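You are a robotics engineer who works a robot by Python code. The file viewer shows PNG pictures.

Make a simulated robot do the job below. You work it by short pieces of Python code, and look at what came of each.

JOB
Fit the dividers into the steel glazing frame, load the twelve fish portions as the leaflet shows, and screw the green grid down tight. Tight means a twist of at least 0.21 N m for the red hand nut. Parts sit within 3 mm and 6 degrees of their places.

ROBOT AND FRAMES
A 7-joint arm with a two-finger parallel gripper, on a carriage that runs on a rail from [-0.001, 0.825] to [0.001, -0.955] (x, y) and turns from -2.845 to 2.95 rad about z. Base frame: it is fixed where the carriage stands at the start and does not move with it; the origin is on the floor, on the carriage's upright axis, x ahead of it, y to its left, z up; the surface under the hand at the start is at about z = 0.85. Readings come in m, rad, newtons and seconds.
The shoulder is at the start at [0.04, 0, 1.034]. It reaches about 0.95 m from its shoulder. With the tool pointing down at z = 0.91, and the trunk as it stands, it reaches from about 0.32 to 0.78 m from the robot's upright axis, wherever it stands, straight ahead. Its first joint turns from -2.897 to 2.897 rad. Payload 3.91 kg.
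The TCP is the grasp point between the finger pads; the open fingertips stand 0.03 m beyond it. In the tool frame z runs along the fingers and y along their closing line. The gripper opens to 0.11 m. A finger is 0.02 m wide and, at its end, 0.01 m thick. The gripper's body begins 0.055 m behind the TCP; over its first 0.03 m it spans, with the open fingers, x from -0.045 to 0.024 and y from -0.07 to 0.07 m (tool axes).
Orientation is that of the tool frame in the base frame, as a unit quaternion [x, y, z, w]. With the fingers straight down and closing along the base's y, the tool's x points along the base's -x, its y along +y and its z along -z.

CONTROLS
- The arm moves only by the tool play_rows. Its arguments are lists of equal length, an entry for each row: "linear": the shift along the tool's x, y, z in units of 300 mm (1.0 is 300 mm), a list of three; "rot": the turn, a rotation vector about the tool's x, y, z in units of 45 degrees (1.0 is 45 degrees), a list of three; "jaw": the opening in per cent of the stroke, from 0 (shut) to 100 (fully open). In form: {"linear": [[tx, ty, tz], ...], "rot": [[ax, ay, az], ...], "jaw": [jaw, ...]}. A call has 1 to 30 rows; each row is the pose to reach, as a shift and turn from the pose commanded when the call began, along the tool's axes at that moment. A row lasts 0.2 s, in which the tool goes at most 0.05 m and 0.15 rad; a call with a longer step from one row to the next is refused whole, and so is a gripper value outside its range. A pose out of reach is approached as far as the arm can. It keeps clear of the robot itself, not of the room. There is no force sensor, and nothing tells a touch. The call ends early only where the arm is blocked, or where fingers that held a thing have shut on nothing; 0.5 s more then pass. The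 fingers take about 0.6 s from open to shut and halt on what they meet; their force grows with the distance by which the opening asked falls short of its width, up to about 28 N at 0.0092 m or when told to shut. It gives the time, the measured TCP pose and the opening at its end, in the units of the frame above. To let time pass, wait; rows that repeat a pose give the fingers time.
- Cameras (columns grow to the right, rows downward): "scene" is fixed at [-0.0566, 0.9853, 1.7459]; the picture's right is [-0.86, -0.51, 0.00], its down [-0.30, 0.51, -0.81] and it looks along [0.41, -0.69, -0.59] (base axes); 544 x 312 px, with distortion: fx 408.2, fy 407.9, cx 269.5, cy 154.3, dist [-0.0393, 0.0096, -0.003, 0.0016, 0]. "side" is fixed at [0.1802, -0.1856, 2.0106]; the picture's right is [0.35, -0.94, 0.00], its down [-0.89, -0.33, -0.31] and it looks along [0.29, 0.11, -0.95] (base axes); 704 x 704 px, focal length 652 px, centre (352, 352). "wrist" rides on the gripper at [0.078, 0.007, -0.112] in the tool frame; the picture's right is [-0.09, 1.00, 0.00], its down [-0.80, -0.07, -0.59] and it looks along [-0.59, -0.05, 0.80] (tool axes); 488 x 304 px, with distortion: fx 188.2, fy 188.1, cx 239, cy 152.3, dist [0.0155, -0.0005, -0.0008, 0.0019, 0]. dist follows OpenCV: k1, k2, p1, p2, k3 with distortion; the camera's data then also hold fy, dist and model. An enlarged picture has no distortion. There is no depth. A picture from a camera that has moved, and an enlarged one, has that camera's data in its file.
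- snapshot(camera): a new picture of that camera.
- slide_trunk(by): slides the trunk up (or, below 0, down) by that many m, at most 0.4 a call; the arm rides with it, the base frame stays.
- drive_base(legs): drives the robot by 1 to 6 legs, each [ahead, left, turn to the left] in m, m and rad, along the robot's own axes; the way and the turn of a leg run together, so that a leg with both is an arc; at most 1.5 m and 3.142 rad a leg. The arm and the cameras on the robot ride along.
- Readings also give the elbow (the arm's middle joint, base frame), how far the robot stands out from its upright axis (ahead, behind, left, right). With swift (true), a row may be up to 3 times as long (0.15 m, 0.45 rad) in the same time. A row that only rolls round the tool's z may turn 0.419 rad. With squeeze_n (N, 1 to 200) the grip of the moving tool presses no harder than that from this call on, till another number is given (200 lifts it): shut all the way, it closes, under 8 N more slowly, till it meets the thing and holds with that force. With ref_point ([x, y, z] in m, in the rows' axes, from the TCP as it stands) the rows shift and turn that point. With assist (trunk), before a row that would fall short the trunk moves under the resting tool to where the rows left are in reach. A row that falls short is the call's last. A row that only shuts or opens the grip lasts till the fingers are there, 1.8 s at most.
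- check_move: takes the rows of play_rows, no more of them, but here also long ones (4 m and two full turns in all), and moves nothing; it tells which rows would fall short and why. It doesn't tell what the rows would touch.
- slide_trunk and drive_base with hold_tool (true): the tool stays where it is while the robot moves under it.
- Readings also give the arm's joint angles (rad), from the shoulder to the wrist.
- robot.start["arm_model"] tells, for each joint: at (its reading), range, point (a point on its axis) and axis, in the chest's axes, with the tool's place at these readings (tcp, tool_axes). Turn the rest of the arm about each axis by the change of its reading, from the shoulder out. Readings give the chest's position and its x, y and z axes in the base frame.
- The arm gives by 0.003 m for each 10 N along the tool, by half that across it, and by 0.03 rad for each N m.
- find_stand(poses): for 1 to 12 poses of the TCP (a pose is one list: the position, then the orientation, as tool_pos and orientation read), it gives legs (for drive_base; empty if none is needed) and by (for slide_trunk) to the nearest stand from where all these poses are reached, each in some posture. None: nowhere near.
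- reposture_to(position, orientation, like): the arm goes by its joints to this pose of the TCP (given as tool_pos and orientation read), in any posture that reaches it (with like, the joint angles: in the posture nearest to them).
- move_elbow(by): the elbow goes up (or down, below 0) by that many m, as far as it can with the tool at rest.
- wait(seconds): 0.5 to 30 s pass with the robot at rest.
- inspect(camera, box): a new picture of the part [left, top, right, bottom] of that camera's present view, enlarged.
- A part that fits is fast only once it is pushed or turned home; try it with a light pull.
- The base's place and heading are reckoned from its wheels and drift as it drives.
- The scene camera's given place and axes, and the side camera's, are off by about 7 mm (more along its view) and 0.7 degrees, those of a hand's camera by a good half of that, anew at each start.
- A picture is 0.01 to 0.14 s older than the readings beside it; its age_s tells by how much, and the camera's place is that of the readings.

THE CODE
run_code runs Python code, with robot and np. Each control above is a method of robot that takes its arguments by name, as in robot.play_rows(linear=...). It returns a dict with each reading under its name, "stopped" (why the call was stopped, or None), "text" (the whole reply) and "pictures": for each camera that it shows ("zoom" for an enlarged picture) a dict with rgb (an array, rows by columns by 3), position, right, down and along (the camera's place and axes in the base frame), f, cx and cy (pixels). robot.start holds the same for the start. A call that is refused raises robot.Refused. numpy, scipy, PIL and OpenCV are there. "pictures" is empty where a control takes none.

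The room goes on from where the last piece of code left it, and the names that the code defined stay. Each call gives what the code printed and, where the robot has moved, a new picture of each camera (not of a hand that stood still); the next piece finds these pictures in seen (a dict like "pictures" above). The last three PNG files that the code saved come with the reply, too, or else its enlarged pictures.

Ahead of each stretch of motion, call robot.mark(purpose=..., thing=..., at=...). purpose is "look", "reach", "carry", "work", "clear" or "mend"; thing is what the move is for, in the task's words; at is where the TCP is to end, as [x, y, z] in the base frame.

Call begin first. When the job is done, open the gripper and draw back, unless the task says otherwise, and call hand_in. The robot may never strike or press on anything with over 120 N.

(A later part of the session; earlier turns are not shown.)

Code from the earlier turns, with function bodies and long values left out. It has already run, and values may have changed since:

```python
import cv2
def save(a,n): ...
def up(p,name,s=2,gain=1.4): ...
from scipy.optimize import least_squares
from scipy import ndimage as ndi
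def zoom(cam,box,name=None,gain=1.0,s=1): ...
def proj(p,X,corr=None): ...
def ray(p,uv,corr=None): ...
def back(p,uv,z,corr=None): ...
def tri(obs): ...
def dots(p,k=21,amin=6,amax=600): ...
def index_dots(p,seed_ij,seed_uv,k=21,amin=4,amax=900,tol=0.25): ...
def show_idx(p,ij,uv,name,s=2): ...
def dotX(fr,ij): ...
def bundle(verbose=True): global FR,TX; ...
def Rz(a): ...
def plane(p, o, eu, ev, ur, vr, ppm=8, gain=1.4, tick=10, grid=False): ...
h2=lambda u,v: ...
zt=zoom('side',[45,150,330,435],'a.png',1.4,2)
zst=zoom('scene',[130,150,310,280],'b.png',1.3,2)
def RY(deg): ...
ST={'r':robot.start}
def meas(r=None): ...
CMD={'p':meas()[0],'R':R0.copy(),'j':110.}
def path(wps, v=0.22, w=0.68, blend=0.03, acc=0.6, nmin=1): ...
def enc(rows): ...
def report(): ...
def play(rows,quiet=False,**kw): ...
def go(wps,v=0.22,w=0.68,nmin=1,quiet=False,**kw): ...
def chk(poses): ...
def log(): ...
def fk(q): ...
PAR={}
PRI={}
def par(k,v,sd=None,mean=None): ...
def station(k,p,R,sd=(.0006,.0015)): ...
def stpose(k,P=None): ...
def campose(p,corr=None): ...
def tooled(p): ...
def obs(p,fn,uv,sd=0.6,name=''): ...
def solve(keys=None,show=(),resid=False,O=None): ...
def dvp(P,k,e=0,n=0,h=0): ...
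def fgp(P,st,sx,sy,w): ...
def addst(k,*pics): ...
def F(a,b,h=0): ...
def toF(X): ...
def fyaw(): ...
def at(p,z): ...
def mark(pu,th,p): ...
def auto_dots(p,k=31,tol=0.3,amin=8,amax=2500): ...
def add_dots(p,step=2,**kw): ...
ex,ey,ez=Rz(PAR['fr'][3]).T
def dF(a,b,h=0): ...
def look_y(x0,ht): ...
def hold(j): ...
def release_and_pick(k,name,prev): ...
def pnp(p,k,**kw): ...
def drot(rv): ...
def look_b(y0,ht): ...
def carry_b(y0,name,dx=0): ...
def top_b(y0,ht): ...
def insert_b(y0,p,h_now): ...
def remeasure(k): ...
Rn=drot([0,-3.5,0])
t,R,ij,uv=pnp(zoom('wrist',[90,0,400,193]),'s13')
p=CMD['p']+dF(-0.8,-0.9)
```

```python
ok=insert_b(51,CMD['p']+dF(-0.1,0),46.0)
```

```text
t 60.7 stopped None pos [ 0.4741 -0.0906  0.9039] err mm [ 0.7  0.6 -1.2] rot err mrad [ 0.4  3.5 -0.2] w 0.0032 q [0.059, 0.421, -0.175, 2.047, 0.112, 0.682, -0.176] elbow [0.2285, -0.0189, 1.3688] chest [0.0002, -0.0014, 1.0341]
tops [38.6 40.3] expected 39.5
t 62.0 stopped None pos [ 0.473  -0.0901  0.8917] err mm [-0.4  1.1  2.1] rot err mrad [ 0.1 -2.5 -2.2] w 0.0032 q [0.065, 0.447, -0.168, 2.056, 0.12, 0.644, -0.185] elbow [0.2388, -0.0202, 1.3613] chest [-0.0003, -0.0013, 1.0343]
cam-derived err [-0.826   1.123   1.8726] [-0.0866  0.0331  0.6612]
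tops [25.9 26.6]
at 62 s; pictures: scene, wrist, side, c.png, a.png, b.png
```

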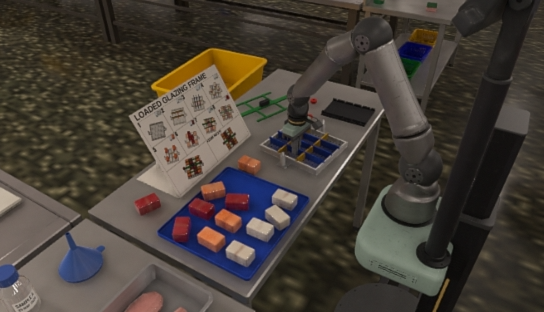

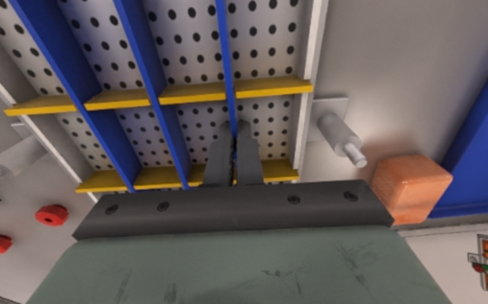

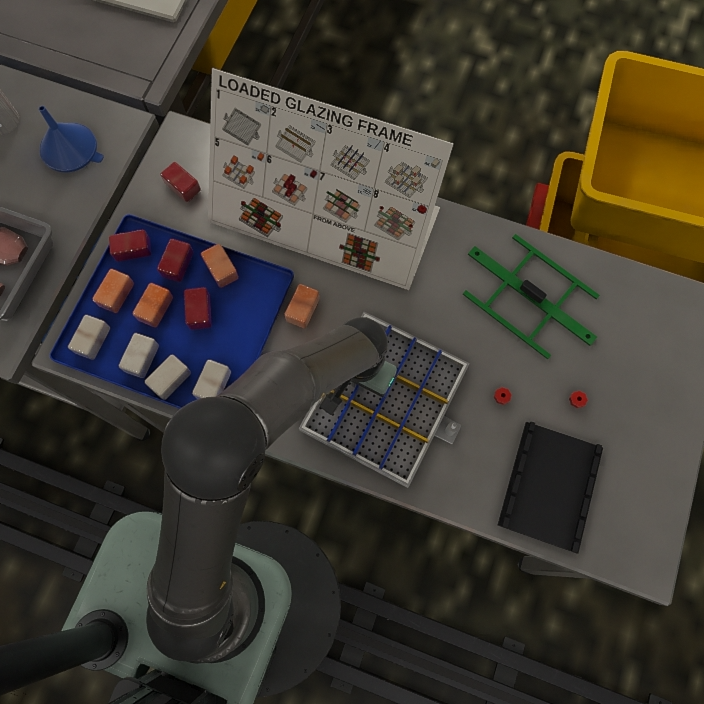

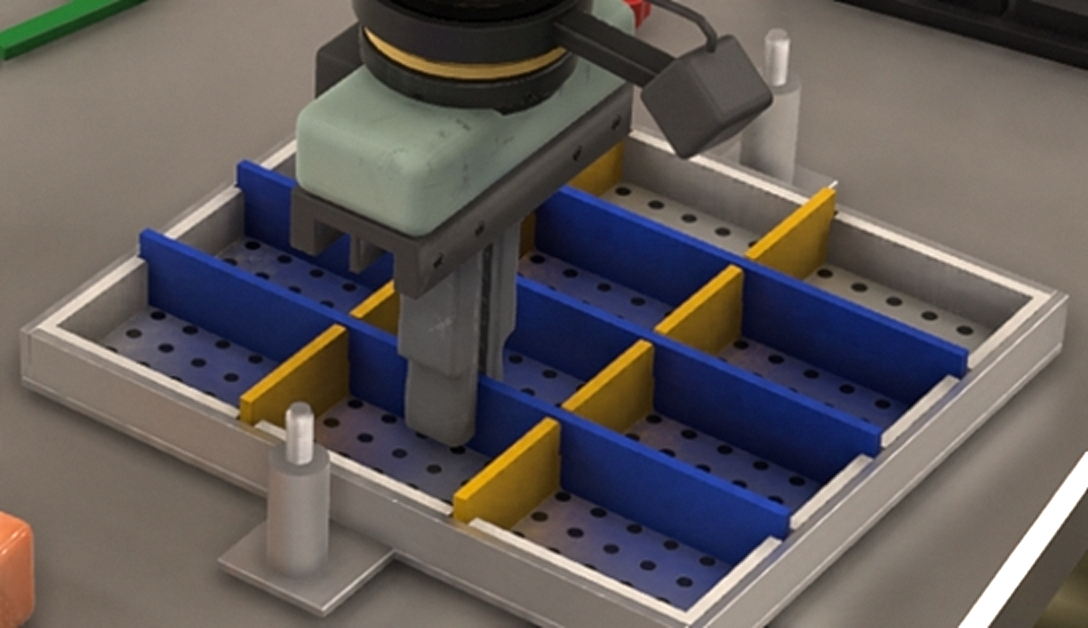

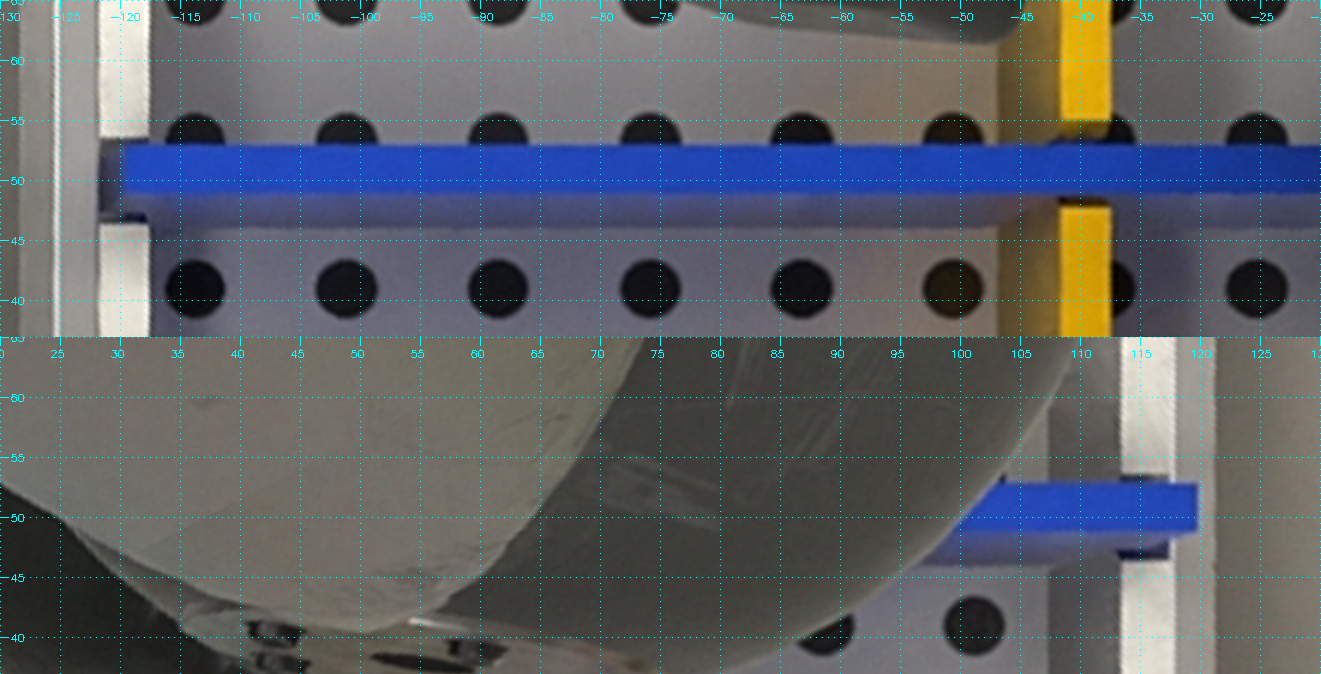

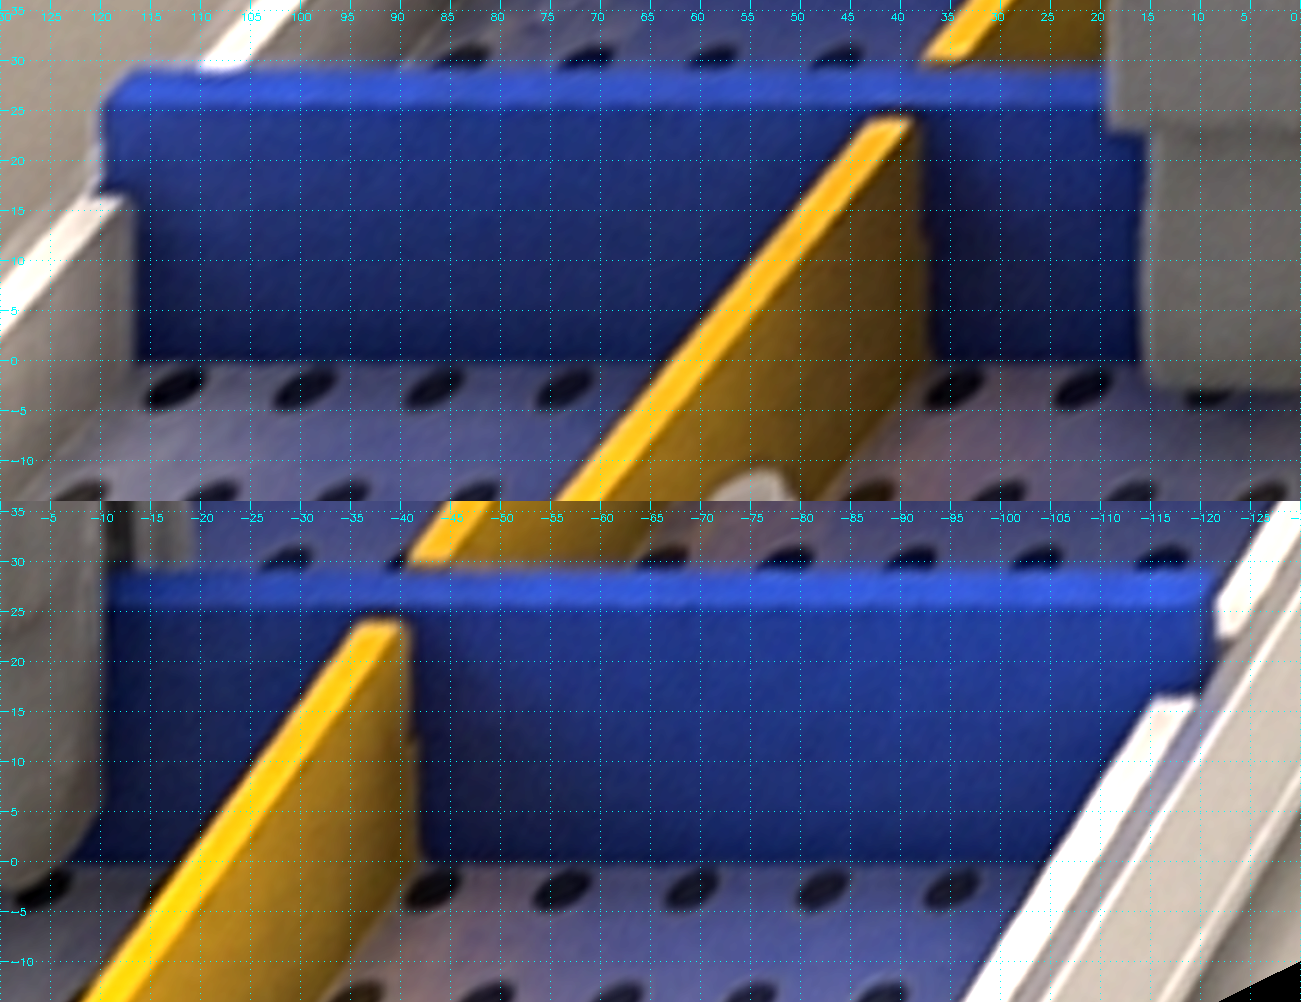

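```python
FISH={ # side px (2x), scene px (2x), yaw guess
'w1':((820,1140),(856,232),0),'w2':((603,1115),(820,318),-28),'w3':((458,1005),(738,375),0),'w4':((212,915),(644,490),-3),
'o1':((1268,760),(685,65),0),'o2':((528,755),(585,335),-5),'o3':((333,688),(503,422),-6),'o4':((862,560),(515,190),55),
'r1':((752,775),(629,245),29),'r2':((640,535),(458,278),2),'r3':((415,462),(362,375),-62),'r4':((665,145),(198,255),80)}
def fishmask(p,uv,k,th=None):
    a=cv2.resize(p['rgb'],None,fx=3,fy=3,interpolation=cv2.INTER_CUBIC).astype(float)
    if k in('o1','r4','r3','o4'): m=(a[...,0]-a[...,1])/(a[...,0]+a[...,1]+10)>(0.17 if k[0]=='o' else 0.25)
    else: m=(a[...,0]/(a[...,2]+1)>0.72)
    m=ndi.binary_opening(ndi.binary_fill_holes(ndi.binary_closing(m,iterations=2)),iterations=4)
    lab,n=ndi.label(m); m=lab==lab[int(uv[1]*3),int(uv[0]*3)]
    yy,xx=np.nonzero(m&~ndi.binary_erosion(m)); return (np.c_[xx,yy]+.5)/3-.5
ANG=np.linspace(0,2*np.pi,48,endpoint=False); DIRS=np.c_[np.cos(ANG),np.sin(ANG)]
SG=np.array([[a,b,c] for a in(-1,1) for b in(-1,1) for c in(-1,1)])
def support(p,c,R,dim,rad,P=None):
    X=c+(SG*(dim/2-rad))@R.T; t,d=ray(p,proj(p,c,P),P); d=d[0]
    e1=np.cross(d,[0.3,0.1,1]);e1/=np.linalg.norm(e1);e2=np.cross(d,e1)
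    pts=(X[:,None]+rad*(DIRS[::2,:1]*e1+DIRS[::2,1:]*e2)[None]).reshape(-1,3)
    return (proj(p,pts,P)@DIRS.T).max(0)
SUP={};FP={}
ov=[zt['rgb'].copy(),zst['rgb'].copy()]
for k,(u1,u2,yw) in FISH.items():
    cs=[fishmask(zt,np.array(u1)/2,k),fishmask(zst,np.array(u2)/2,k)]
    for o,c in zip(ov,cs): o[np.round(c[:,1]).astype(int),np.round(c[:,0]).astype(int)]=(0,255,0)
    SUP[k]=[(c@DIRS.T).max(0) for c in cs]
    X=tri([(zt,np.array(u1)/2),(zst,np.array(u2)/2)])[0]
    f=lambda x:np.concatenate([support(p,x[:3],Rz(x[3]),x[4:7],0.004)-s for p,s in zip((zt,zst),SUP[k])])
    s=least_squares(f,np.r_[X,np.radians(yw),.07,.042,.035],x_scale=1e-3,loss='soft_l1',f_scale=0.4)
    FP[k]=s.x; print(k,np.round(s.x[:3]*1e3,1),np.degrees(s.x[3]).round(1),np.round(s.x[4:]*1e3,1),np.abs(s.fun).mean().round(2))
save(ov[0],'a.png');save(ov[1].repeat(2,0).repeat(2,1),'b.png')
```

```text
w1 [ 500.8  203.5 1025.9] 21.9 [490.9 439.2   8. ] 81.37
w2 [ 500.9  203.7 1025.7] -68.0 [439.7 490.6   8. ] 81.38
w3 [ 500.8  203.5 1025.8] 21.9 [491.1 438.9   8. ] 81.37
w4 [526.4 240.5 936.7] -7.2 [487.9 405.8   8. ] 118.2
o1 [576.5  61.9 869.1] -2.7 [67.7 40.6 36.2] 0.46
o2 [546.1 267.5 844. ] 24.8 [565.9 467.8 187.2] 19.06
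o3 [511.7 216.7 992.5] 21.8 [ 508.2 -437.4    8. ] 98.65
o4 [613.  256.  820.3] 79.2 [ 38.3  34.5 140.4] 16.98
r1 [546.1 267.5 844. ] 24.8 [565.9 467.8 187.2] 19.06
r2 [546.1 267.5 844. ] 24.8 [565.9 467.8 187.2] 19.06
r3 [575.1 417.  873.7] -58.0 [68.3 41.6 34.2] 0.38
r4 [738.6 388.2 869.6] 67.9 [67.4 39.9 35.4] 0.38
at 62 s; pictures: a.png, b.png
```

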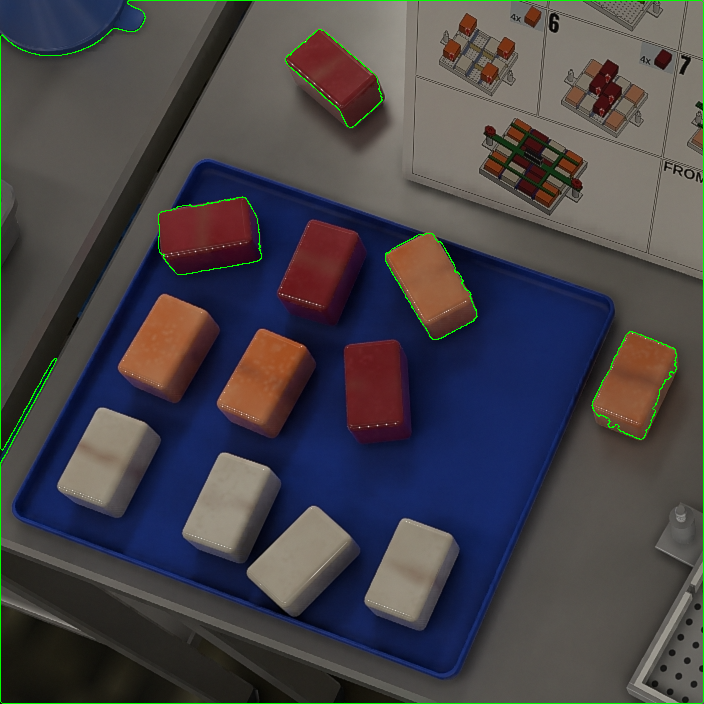

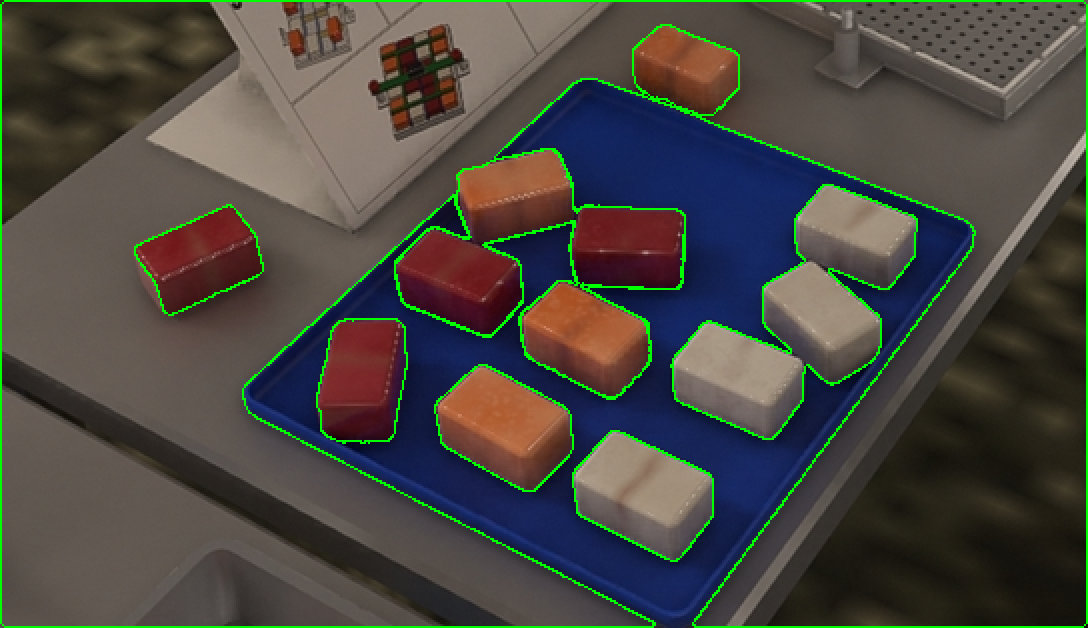

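```python
from scipy.spatial import ConvexHull
def sil3d(p,c,R,dim,rad,step=3.0):
    X=c+(SG*(dim/2-rad))@R.T; t,d=ray(p,proj(p,c)); d=d[0]
    e1=np.cross(d,[0.3,0.1,1]);e1/=np.linalg.norm(e1);e2=np.cross(d,e1)
    off=rad*(DIRS[:,:1]*e1+DIRS[:,1:]*e2); uv=proj(p,X); hv=ConvexHull(uv).vertices; out=[]
    for a,b in zip(hv,np.roll(hv,-1)):
        tv=uv[b]-uv[a]; L=np.linalg.norm(tv); n=np.array([tv[1],-tv[0]])/L
        o=off[np.argmax(proj(p,X[a]+off)@n)]
        for s in np.linspace(0,1,max(2,int(L/step))): out.append((SG[a]*(1-s)+SG[b]*s,o,n))
    return [np.array(v) for v in zip(*out)]
def find_edges(p,uv,n,w):
    if 'sm' not in p: p['sm']=cv2.GaussianBlur(p['rgb'].astype(np.float32),(0,0),0.6)
    s=np.arange(-w-0.5,w+0.51,0.25); Q=(uv[:,None]+s[None,:,None]*n[:,None]).astype(np.float32)
    a=cv2.remap(p['sm'],Q[...,0],Q[...,1],cv2.INTER_CUBIC); g=np.linalg.norm(a[:,4:]-a[:,:-4],axis=2)
    i=g.argmax(1); return uv+s[2:-2][i][:,None]*n,g.max(1)
def fit_box(pics,x0,free,ws=(8,5,3,2),rad=0.004,gmin=5,step=3.0):
    x=np.array(x0,float)
    for w in ws:
        D=[]
        for p in pics:
            S,O,N=sil3d(p,x[:3],Rz(x[3]),x[4:7],rad,step); uv=proj(p,x[:3]+(S*(x[4:7]/2-rad))@Rz(x[3]).T+O)
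            e,g=find_edges(p,uv,N,w); m=(g>gmin)&(uv[:,0]>w)&(uv[:,1]>w)&(uv[:,0]<p['rgb'].shape[1]-w)&(uv[:,1]<p['rgb'].shape[0]-w); D.append((p,S[m],O[m],N[m],e[m]))
        def f(y):
            z=x.copy(); z[free]=y
            return np.concatenate([((proj(p,z[:3]+(S*(z[4:7]/2-rad))@Rz(z[3]).T+O)-e)*N).sum(1) for p,S,O,N,e in D])
        s=least_squares(f,x[free],x_scale=1e-3,loss='cauchy',f_scale=max(0.4,w/5)); x[free]=s.x
    return x,np.median(np.abs(s.fun))
def draw_box(img,p,x,s=1,rad=0.004):
    S,O,N=sil3d(p,x[:3],Rz(x[3]),x[4:7],rad,2); uv=proj(p,x[:3]+(S*(x[4:7]/2-rad))@Rz(x[3]).T+O)
    for q in uv: cv2.circle(img,tuple(int(v) for v in (q+.5)*s),0,(0,255,0),1)
ov=[cv2.resize(p['rgb'],None,fx=2,fy=2) for p in (zt,zst)]
for k,(u1,u2,yw) in FISH.items():
    X=back(zt,np.array(u1)/2+[2,3],0.872)[0]; best=None
    for dy in (-15,-7,0,7):
        x,r=fit_box([zt,zst],np.r_[X,np.radians(yw+dy),.069,.042,.035],[0,1,2,3])
        if best is None or r<best[1]: best=(x,r)
    x,r=fit_box([zt,zst],best[0],list(range(7)),(3,2))
    FP[k]=x; print(k,np.round(x[:3]*1e3,1),np.degrees(x[3]).round(1),np.round(x[4:]*1e3,1),r.round(2))
    for o,p in zip(ov,(zt,zst)): draw_box(o,p,x,2)
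save(ov[0],'a.png');save(ov[1],'b.png')
```

```text
w1 [381.5 157.9 872.9] 0.1 [69.6 41.6 35.3] 0.05
w2 [363.  236.  872.9] -20.6 [69.9 41.7 35.5] 0.06
w3 [381.3 302.8 872.9] 1.3 [69.7 41.4 35.7] 0.03
w4 [381.2 403.9 872.9] 0.1 [69.7 41.5 35.6] 0.02
o1 [576.9  62.1 866.4] -2.2 [67.8 40.4 41.3] 0.16
o2 [479.3 322.  872.9] -2.9 [69.6 41.5 35.7] 0.07
o3 [479.2 404.  872.9] -2.9 [69.6 41.5 35.8] 0.03
o4 [597.  238.5 872.8] 51.2 [70.  41.5 35. ] 0.07
r1 [502.5 241.1 873.1] 27.4 [69.7 41.8 35.1] 0.21
r2 [577.4 322.1 873. ] 3.0 [69.2 41.5 36.1] 0.21
r3 [575.4 417.2 873.1] -58.2 [69.6 41.5 35.1] 0.19
r4 [738.8 388.3 868.9] 67.8 [68.9 41.5 34.1] 0.2
at 62 s; pictures: a.png, b.png
```

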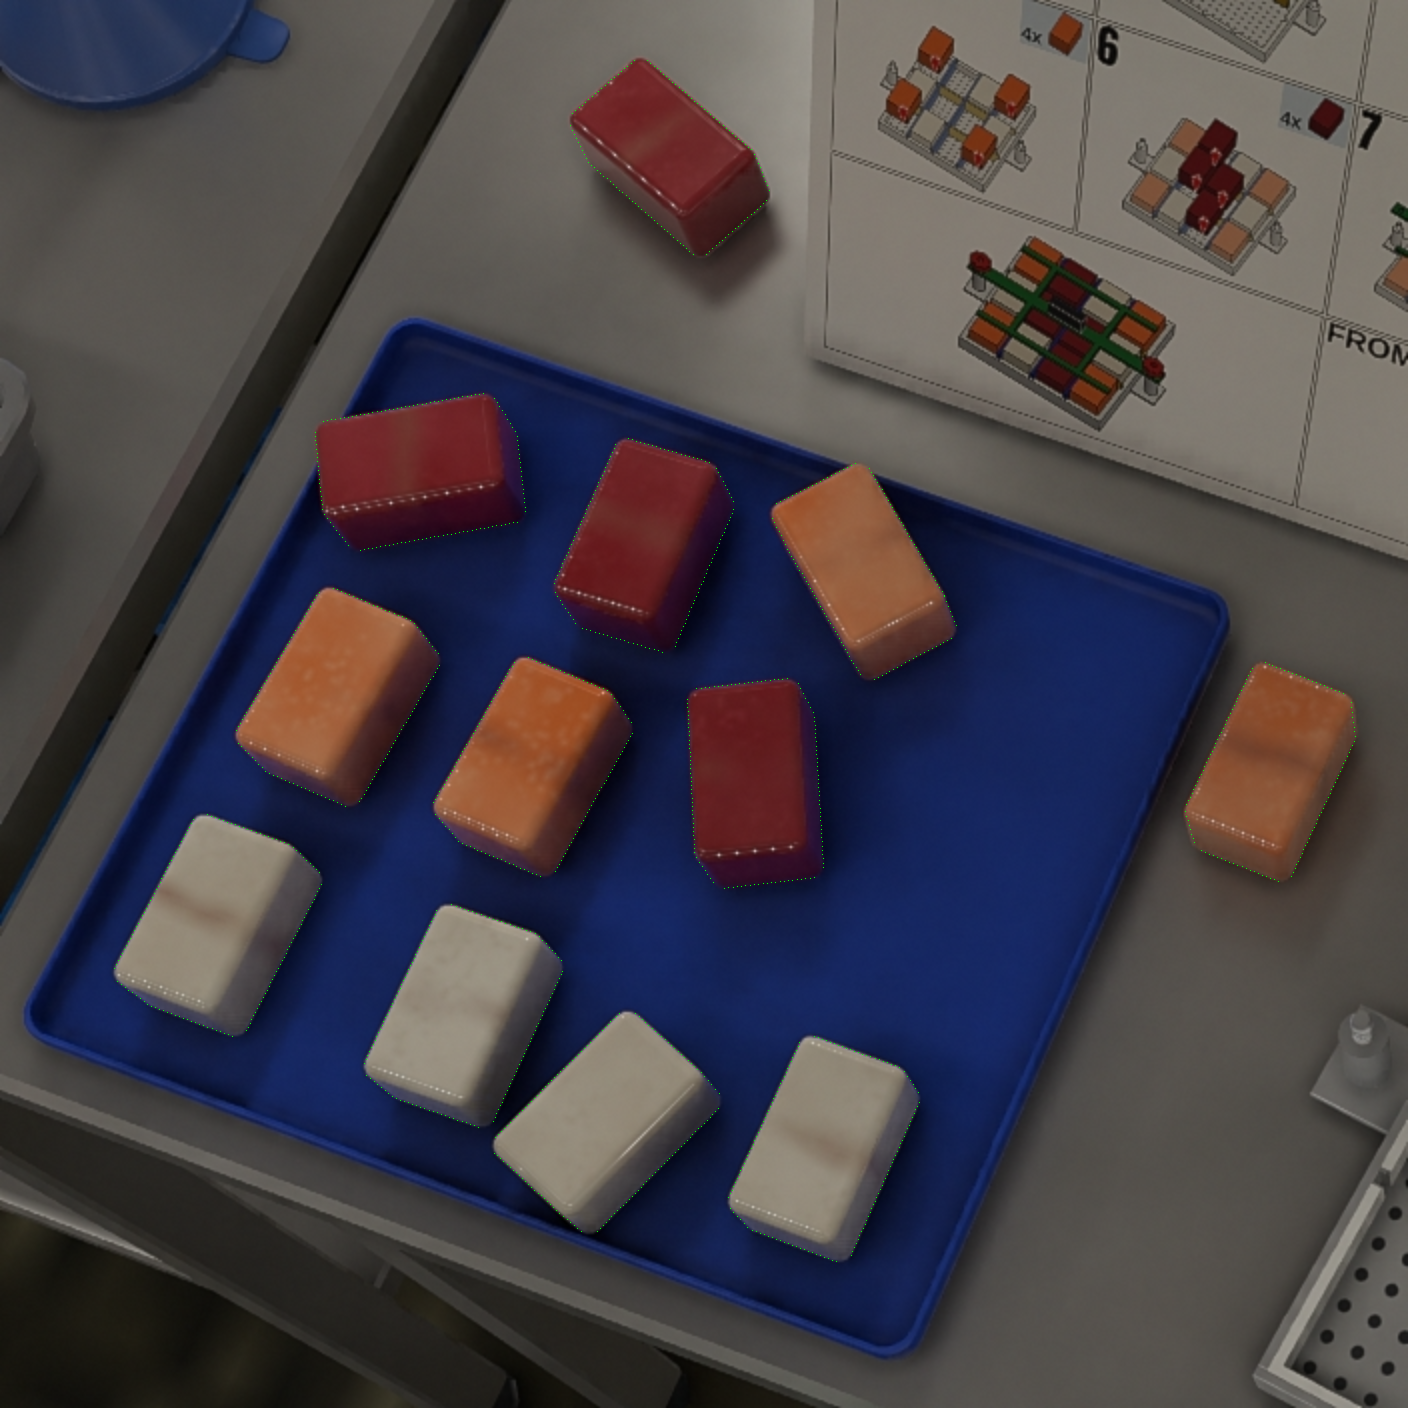

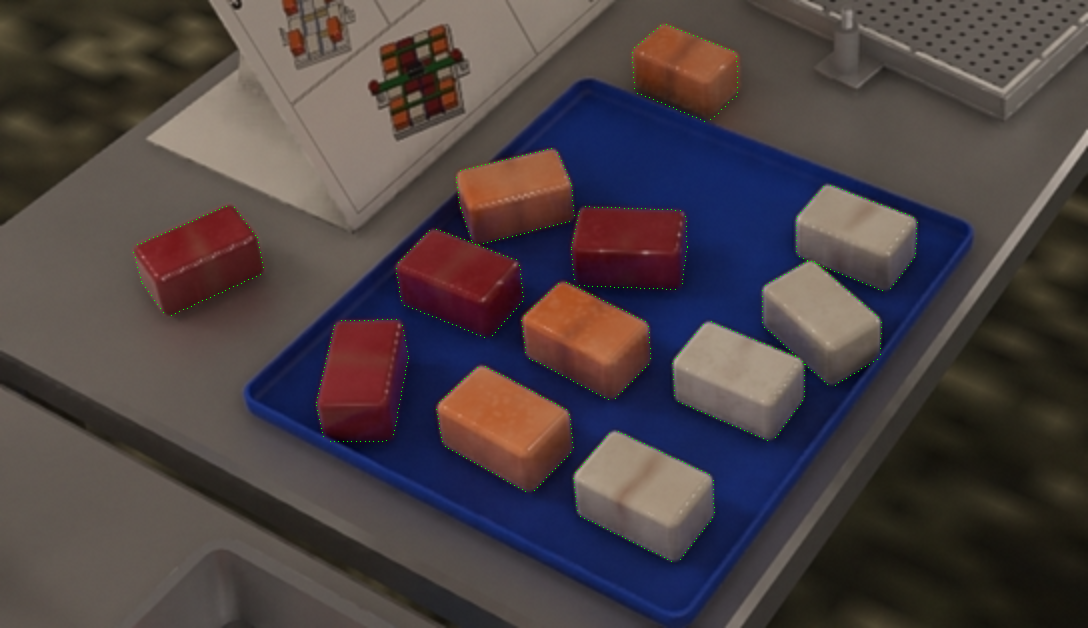

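```python
DIM=np.array([.0696,.0415,.0355])
for k in FP:
    x=FP[k].copy(); x[4:]=DIM; x[2]=0.869 if k in('o1','r4') else 0.8729
    FP[k],r=fit_box([zt,zst],x,[0,1,3],(3,2))
print(FP['o1'],FP['r4'])
zl=zoom('side',[205,60,455,300]); zl2=zoom('scene',[125,60,255,200])
print('leaflet',[tri([(zl,a),(zl2,b)])[0] for a,b in (([21,38],[135,124]),([700,250],[328,11]),([11,471],[249,308]),([574,661],[409,167]))])
CELL={(r,c):((79,0,-79)[r],(76.4,25.5,-25.5,-76.4)[c]) for r in range(3) for c in range(4)}
def leave_and_hover(k,yaw,name,prev,jopen,jpick,zh=0.018,ztrav=0.972,first=True):
    p0=CMD['p'].copy(); x=FP[k]; zg=x[2]+0.0401
    mark('clear',prev,at(p0,ztrav))
    if first: play(hold(jopen),True)
    rows=path([(at(p0,0.935),None,jopen,0.12),(at(p0,ztrav),None,None),(at(x,ztrav),RY(yaw),jpick),(at(x,zg+zh),None,jpick,0.12)])
    n=next(i for i,r in enumerate(rows) if r[0][2]>0.95)+1
    play(rows[:n],True)
    mark('reach',name,at(x,zg))
    play(rows[n:])
NS=[20]
def newst(*pics):
    log(); NS[0]+=1; k='s%d'%NS[0]; addst(k,*pics); return k
def see_fish(k,name='a.png'):
    w=zoom('wrist',[120,40,360,190]); newst(w)
    x,r=fit_box([w],FP[k],[0,1,3],(10,6,3,2)); print('wrist sees',k,(x-FP[k])[:2]*1e3,np.degrees(x[3]-FP[k][3]),r)
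    o=cv2.resize(w['rgb'],None,fx=2,fy=2); draw_box(o,w,x,2); save(o,name); return x,r
leave_and_hover('w1',np.degrees(FP['w1'][3]),'white fish portion','third blue divider',20,58)
x,r=see_fish('w1')
```

```text
[ 0.5762  0.0616  0.869  -0.0376  0.0696  0.0415  0.0355] [0.7385 0.3878 0.869  1.1823 0.0696 0.0415 0.0355]
leaflet [array([0.8327, 0.3059, 1.1159]), array([ 0.8324, -0.1147,  1.114 ]), array([0.6829, 0.3045, 0.8542]), array([ 0.682 , -0.1136,  0.8559])]
t 66.1 stopped None pos [0.382  0.1567 0.9305] err mm [ 0.5 -1.2 -0.5] rot err mrad [-2.  -2.  -2.5] w 0.0562 q [-0.398, 0.229, 0.037, 2.244, -0.016, 0.667, 0.449] elbow [0.1527, 0.0481, 1.3972] chest [0.0001, -0.0014, 1.0341]
cam-derived err [-0.5123 -0.3631  1.3974] [-0.1053 -1.2379 -4.7244]
wrist sees w1 [0.0013 0.3155] 0.10021991749991381 0.23150216249191566
at 66 s; pictures: scene, wrist, side, a.png
```

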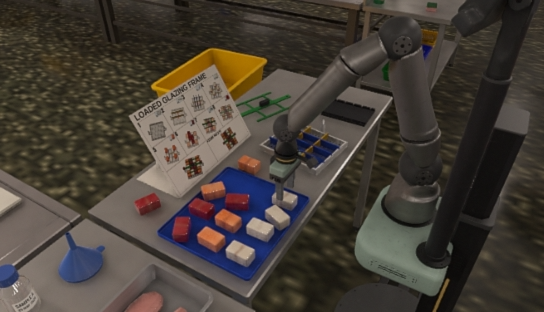

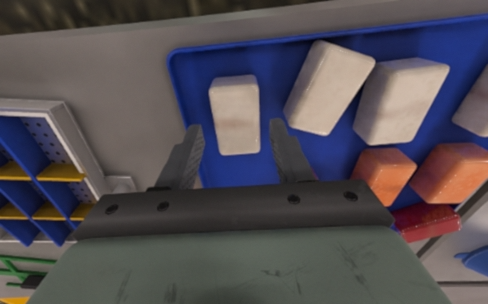

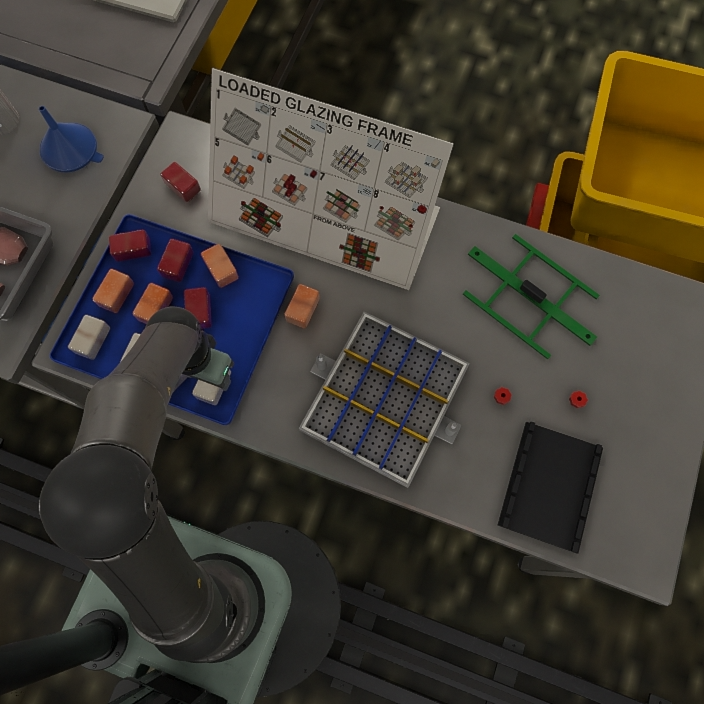

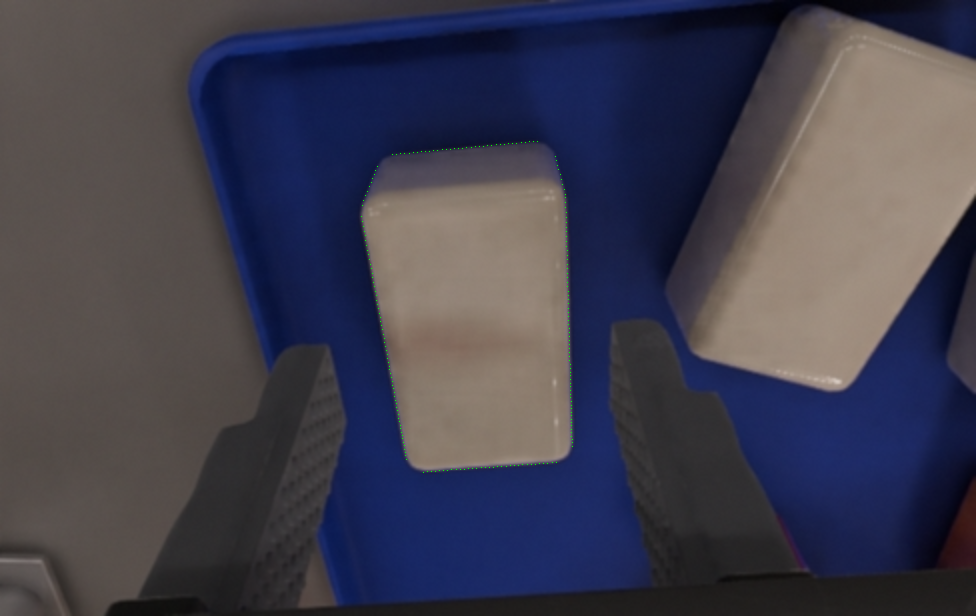

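```python
def grip_rows(x,j):
    rows=path([(at(x,x[2]+0.0401),None,j,0.06)]); return rows+[(rows[-1][0],rows[-1][1],0)]
def carry_fish(cell,name,yawoff=0,ztrav=0.995):
    tg=F(*CELL[cell]); p0=CMD['p'].copy()
    mark('carry',name,at(tg,0.9148))
    go([(at(p0,p0[2]+0.015),None,0,0.1),(at(p0,ztrav),None,0),(at(tg,ztrav),RY(fyaw()+yawoff),0),(at(tg,0.955),None,0,0.14),(at(tg,0.9465),None,0,0.05)])
def held(cell,yawoff=0,use_side=False):
    w=zoom('wrist',[120,30,360,180]); w2=zoom('wrist',[90,0,400,193]); k=newst(w,w2)
    t,R=stpose(k)
    try:
        ij,uv=auto_dots(w2)
        if len(ij)>=8:
            PRI[k]=(np.zeros(6),np.array([.002,.002,.001]+[.003]*3)); solve([k],O=[(w2,lambda P:dotX(P['fr'],ij),uv,0.3,'')]); t,R=stpose(k)
        print('dots',len(ij),'TCP-cmd',(t-CMD['p'])*1e3)
    except Exception as ex_: print('no dots',ex_); ij=[]
    yw=np.arctan2(-R[1,0],-R[0,0])-np.radians(yawoff)
    x0=np.r_[t+R@[0,0,0.0398],yw,DIM]
    xw,r=fit_box([w],x0,[0,1,2,3],(8,5,3,2))
    c=np.array(CELL[cell]); 
    print('wrist: off',toF(xw[:3])[:2]-c,'bottom h',toF(xw[:3])[2]-17.75,'yaw',np.degrees(xw[3])-fyaw(),'res',r,'in hand',R.T@(xw[:3]-t)*1e3)
    u=proj(SC0,xw[:3])[0]; s=zoom('scene',[u[0]-45,u[1]-26,u[0]+46,u[1]+26])
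    xs,r2=fit_box([s],xw,[0,1,3],(5,3,2))
    print('scene: off',toF(xs[:3])[:2]-c,'yaw',np.degrees(xs[3])-fyaw(),'res',r2)
    o=cv2.resize(w['rgb'],None,fx=2,fy=2); draw_box(o,w,xw,2); o2=cv2.resize(s['rgb'],None,fx=2,fy=2); draw_box(o2,s,xs,2)
    save(np.clip(np.vstack([o,o2[:,56:1032]])*1.25,0,255).astype(np.uint8),'a.png')
    return xw,xs,len(ij)
SC0=dict(robot.start['pictures']['scene'],cam='scene'); SD0=dict(robot.start['pictures']['side'],cam='side')
play(grip_rows(FP['w1'],54),squeeze_n=10)
assert 0.037<ST['r']['gripper_width']<0.043
carry_fish((0,2),'white fish portion')
xw,xs,nd=held((0,2))
```

```text
t 68.5 stopped None pos [0.382  0.1578 0.9142] err mm [ 0.5 -0.1  1.2] rot err mrad [0.  0.  1.5] w 0.0409 q [-0.398, 0.269, 0.038, 2.255, -0.019, 0.618, 0.447] elbow [0.1663, 0.0538, 1.3901] chest [0.0001, -0.0014, 1.0341]
t 71.8 stopped None pos [ 0.543  -0.1769  0.9476] err mm [-0.2 -0.2  1.1] rot err mrad [-3.7  4.2 -2.2] w 0.0409 q [0.162, 0.545, -0.234, 1.695, 0.147, 0.923, -0.323] elbow [0.2658, -0.0478, 1.3402] chest [0.0002, -0.0014, 1.0342]
cam-derived err [-0.6322 -0.7706  0.0775] [-0.6074  4.368  -2.9783]
dots 36 TCP-cmd [0.0983 0.1335 0.7106]
wrist: off [-0.138   0.0677] bottom h 29.872061425847797 yaw -0.19443124255317024 res 0.26898598046775213 in hand [ 0.0135  0.0463 42.6051]
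scene: off [ 0.6942 -1.5805] yaw -0.5168850672012599 res 0.3236698551624373
at 72 s; pictures: scene, wrist, side, a.png
```

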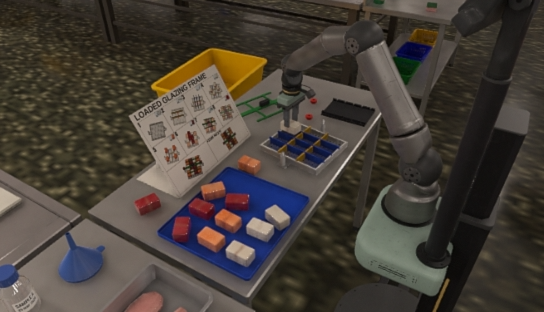

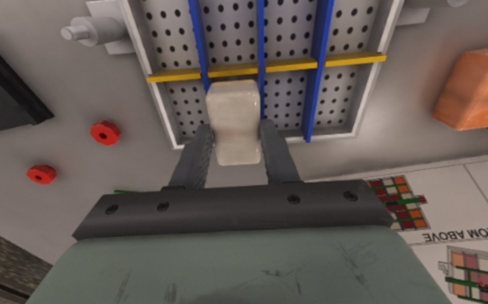

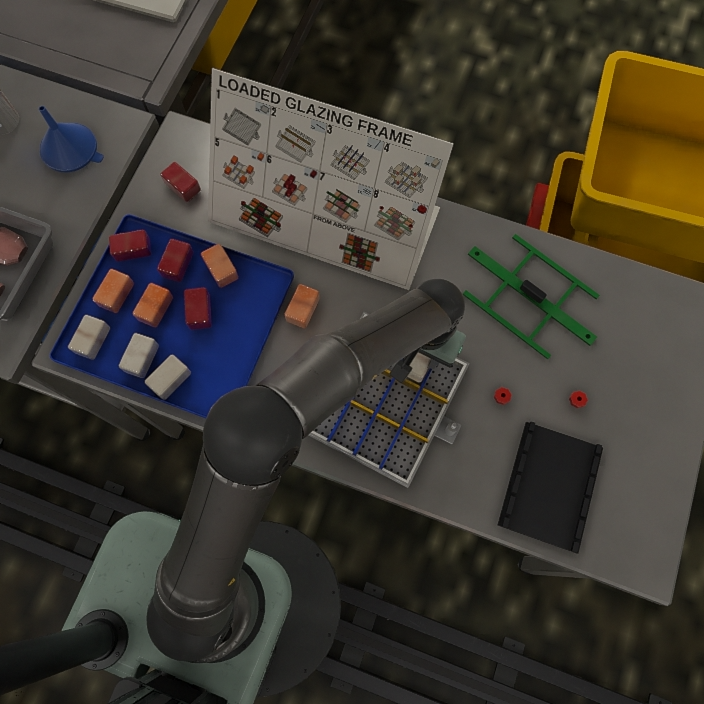

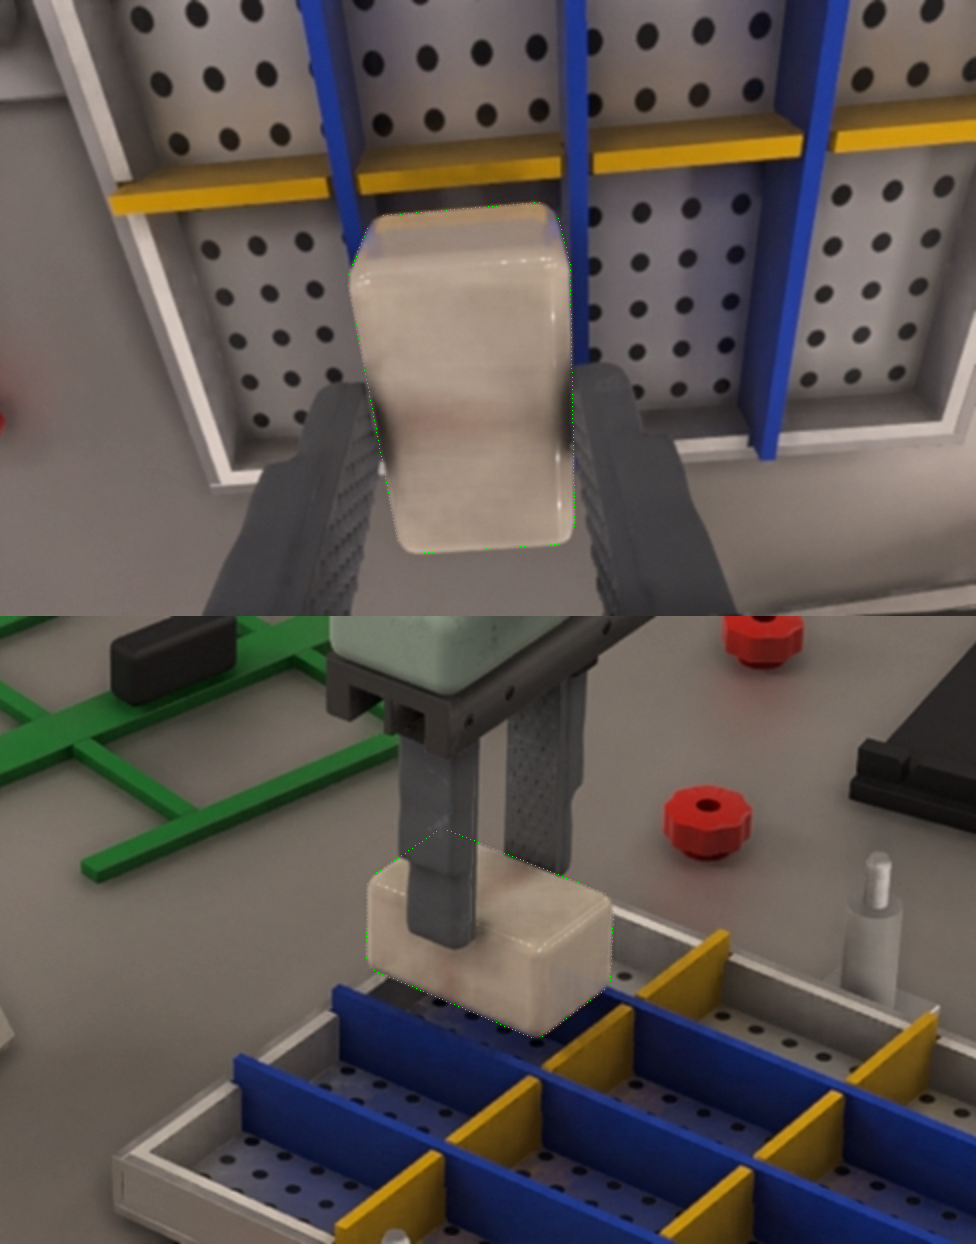

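```python
def lower(off,hb,dyaw=0,drop=0.0):
    p=CMD['p']+dF(-off[0],-off[1]); z=CMD['p'][2]-(hb-drop)*1e-3
    go([(at(p,CMD['p'][2]-0.003),Rz(np.radians(-dyaw))@CMD['R'],0,0.03),(at(p,z),None,0,0.06)])
def leave_and_grip(k,yawoff,name,prev,jopen=50,jpick=57,dz=0.0388,ztrav=0.972):
    p0=CMD['p'].copy(); x=FP[k]; zg=x[2]+dz; yaw=np.degrees(x[3])+yawoff
    mark('clear',prev,at(p0,ztrav))
    play(hold(jopen),True)
    rows=path([(at(p0,p0[2]+0.02),None,jopen,0.12),(at(p0,ztrav),None,None),(at(x,ztrav),RY(yaw),jpick),(at(x,zg+0.012),None,jpick,0.14),(at(x,zg),None,jpick,0.05)])
    n=next(i for i,r in enumerate(rows) if r[0][2]>0.95)+1
    play(rows[:n],True)
    mark('reach',name,at(x,zg))
    play(rows[n:]+[(rows[-1][0],rows[-1][1],0)],squeeze_n=10)
    w=ST['r']['gripper_width']; w0=0.0696 if abs(yawoff)==90 else 0.0415
    assert w0-0.004<w<w0+0.0015
def held(cell,yawoff=0):
    w=zoom('wrist',[120,30,360,180]); w2=zoom('wrist',[90,0,400,193]); k=newst(w,w2)
    t,R=stpose(k)
    try:
        ij,uv=auto_dots(w2)
        if len(ij)>=8:
            PRI[k]=(np.zeros(6),np.array([.002,.002,.001]+[.003]*3)); solve([k],O=[(w2,lambda P:dotX(P['fr'],ij),uv,0.3,'')]); t,R=stpose(k)
        print('dots',len(ij),'TCP-cmd',(t-CMD['p'])*1e3)
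    except Exception as ex_: print('no dots'); ij=[]
    yw=np.arctan2(-R[1,0],-R[0,0])-np.radians(yawoff)
    x0=np.r_[t+R@[0,0,0.0398],yw,DIM]; c=np.array(CELL[cell])
    xw,r=fit_box([w],x0,[0,1,3],(8,5,3,2))
    u=proj(SC0,xw[:3])[0]; s=zoom('scene',[u[0]-45,u[1]-26,u[0]+46,u[1]+26])
    xj,r2=fit_box([w,s],xw,[0,1,2,3],(5,3,2))
    off=toF(xj[:3])[:2]-c; hb=toF(xj[:3])[2]-17.75; dy=(np.degrees(xj[3])-fyaw()+90)%180-90
    print('wrist off',toF(xw[:3])[:2]-c,'joint off',off,'bottom h',round(hb,1),'yaw',round(dy,2),'res',round(r2,2),'in hand',R.T@(xj[:3]-t)*1e3)
    o=cv2.resize(w['rgb'],None,fx=2,fy=2); draw_box(o,w,xj,2); o2=cv2.resize(s['rgb'],None,fx=2,fy=2); draw_box(o2,s,xj,2)
    save(np.clip(np.hstack([o[:,150:800],o2[:616,244:844]])*1.25,0,255).astype(np.uint8),'a.png')
    return off,hb,dy
def placed(cells,name='b.png'):
    a=zoom('side',[295,305,478,488]); b=zoom('scene',[258,114,355,170]); o=a['rgb'].copy()
    for cell in cells:
        x,r=fit_box([a,b],np.r_[F(*CELL[cell],17.75),PAR['fr'][3],DIM],[0,1,3],(3,2,2))
        print(cell,'off',(toF(x[:3])[:2]-CELL[cell]).round(1),'yaw',round(np.degrees(x[3])-fyaw(),1),round(r,2))
    o=plane(a,F(0,0,34.3),-ey,ex,(-112,112),(125,-125),3.5,gain=1.5,tick=0)
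    for cell in cells:
        cx,cy=CELL[cell]; q=lambda x,y:(int(round((-y+112)*3.5)),int(round((125-x)*3.5)))
        for sx in(-1,1):
            cv2.line(o,q(cx+sx*34.8,cy-6),q(cx+sx*34.8,cy+6),(0,255,0),1); cv2.line(o,q(cx-8,cy+sx*20.75),q(cx+8,cy+sx*20.75),(0,255,0),1)
    save(o,name)
lower([0,0],31.3)
leave_and_grip('w2',0,'white fish portion','white fish portion')
placed([(0,2)])
carry_fish((1,3),'white fish portion')
off,hb,dy=held((1,3))
```

```text
t 73.0 stopped None pos [ 0.5426 -0.1767  0.9161] err mm [-0.6  0.   0.9] rot err mrad [-3.9  2.3 -2.2] w 0.0412 q [0.169, 0.59, -0.223, 1.716, 0.159, 0.855, -0.332] elbow [0.2748, -0.0511, 1.3314] chest [-0.0, -0.0014, 1.0343]
t 79.4 stopped None pos [0.3625 0.2361 0.9112] err mm [-0.5  0.1 -0.5] rot err mrad [-2.3 -1.6 -0.1] w 0.041 q [-0.635, 0.321, -0.005, 2.183, 0.0, 0.639, 0.993] elbow [0.1648, 0.0909, 1.3863] chest [0.0001, -0.0014, 1.0342]
(0, 2) off [-0.6  0.1] yaw -0.3 0.46
t 83.3 stopped None pos [ 0.4594 -0.2171  0.9458] err mm [ 1.1  0.  -0.7] rot err mrad [-0.1 -2.  -0.2] w 0.0408 q [0.162, 0.424, -0.387, 1.923, 0.213, 0.831, -0.532] elbow [0.2247, -0.0451, 1.3667] chest [0.0001, -0.0014, 1.0345]
cam-derived err [-0.0691  0.5081  0.0097] [ 0.2871 -2.801  -2.1045]
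dots 19 TCP-cmd [0.5181 0.125  0.489 ]
wrist off [0.6491 0.0468] joint off [ 0.3376 -0.0042] bottom h 33.3 yaw 0.08 res 0.44 in hand [ 0.2367 -0.1265 38.9282]
at 83 s; pictures: scene, wrist, side, b.png, a.png
```

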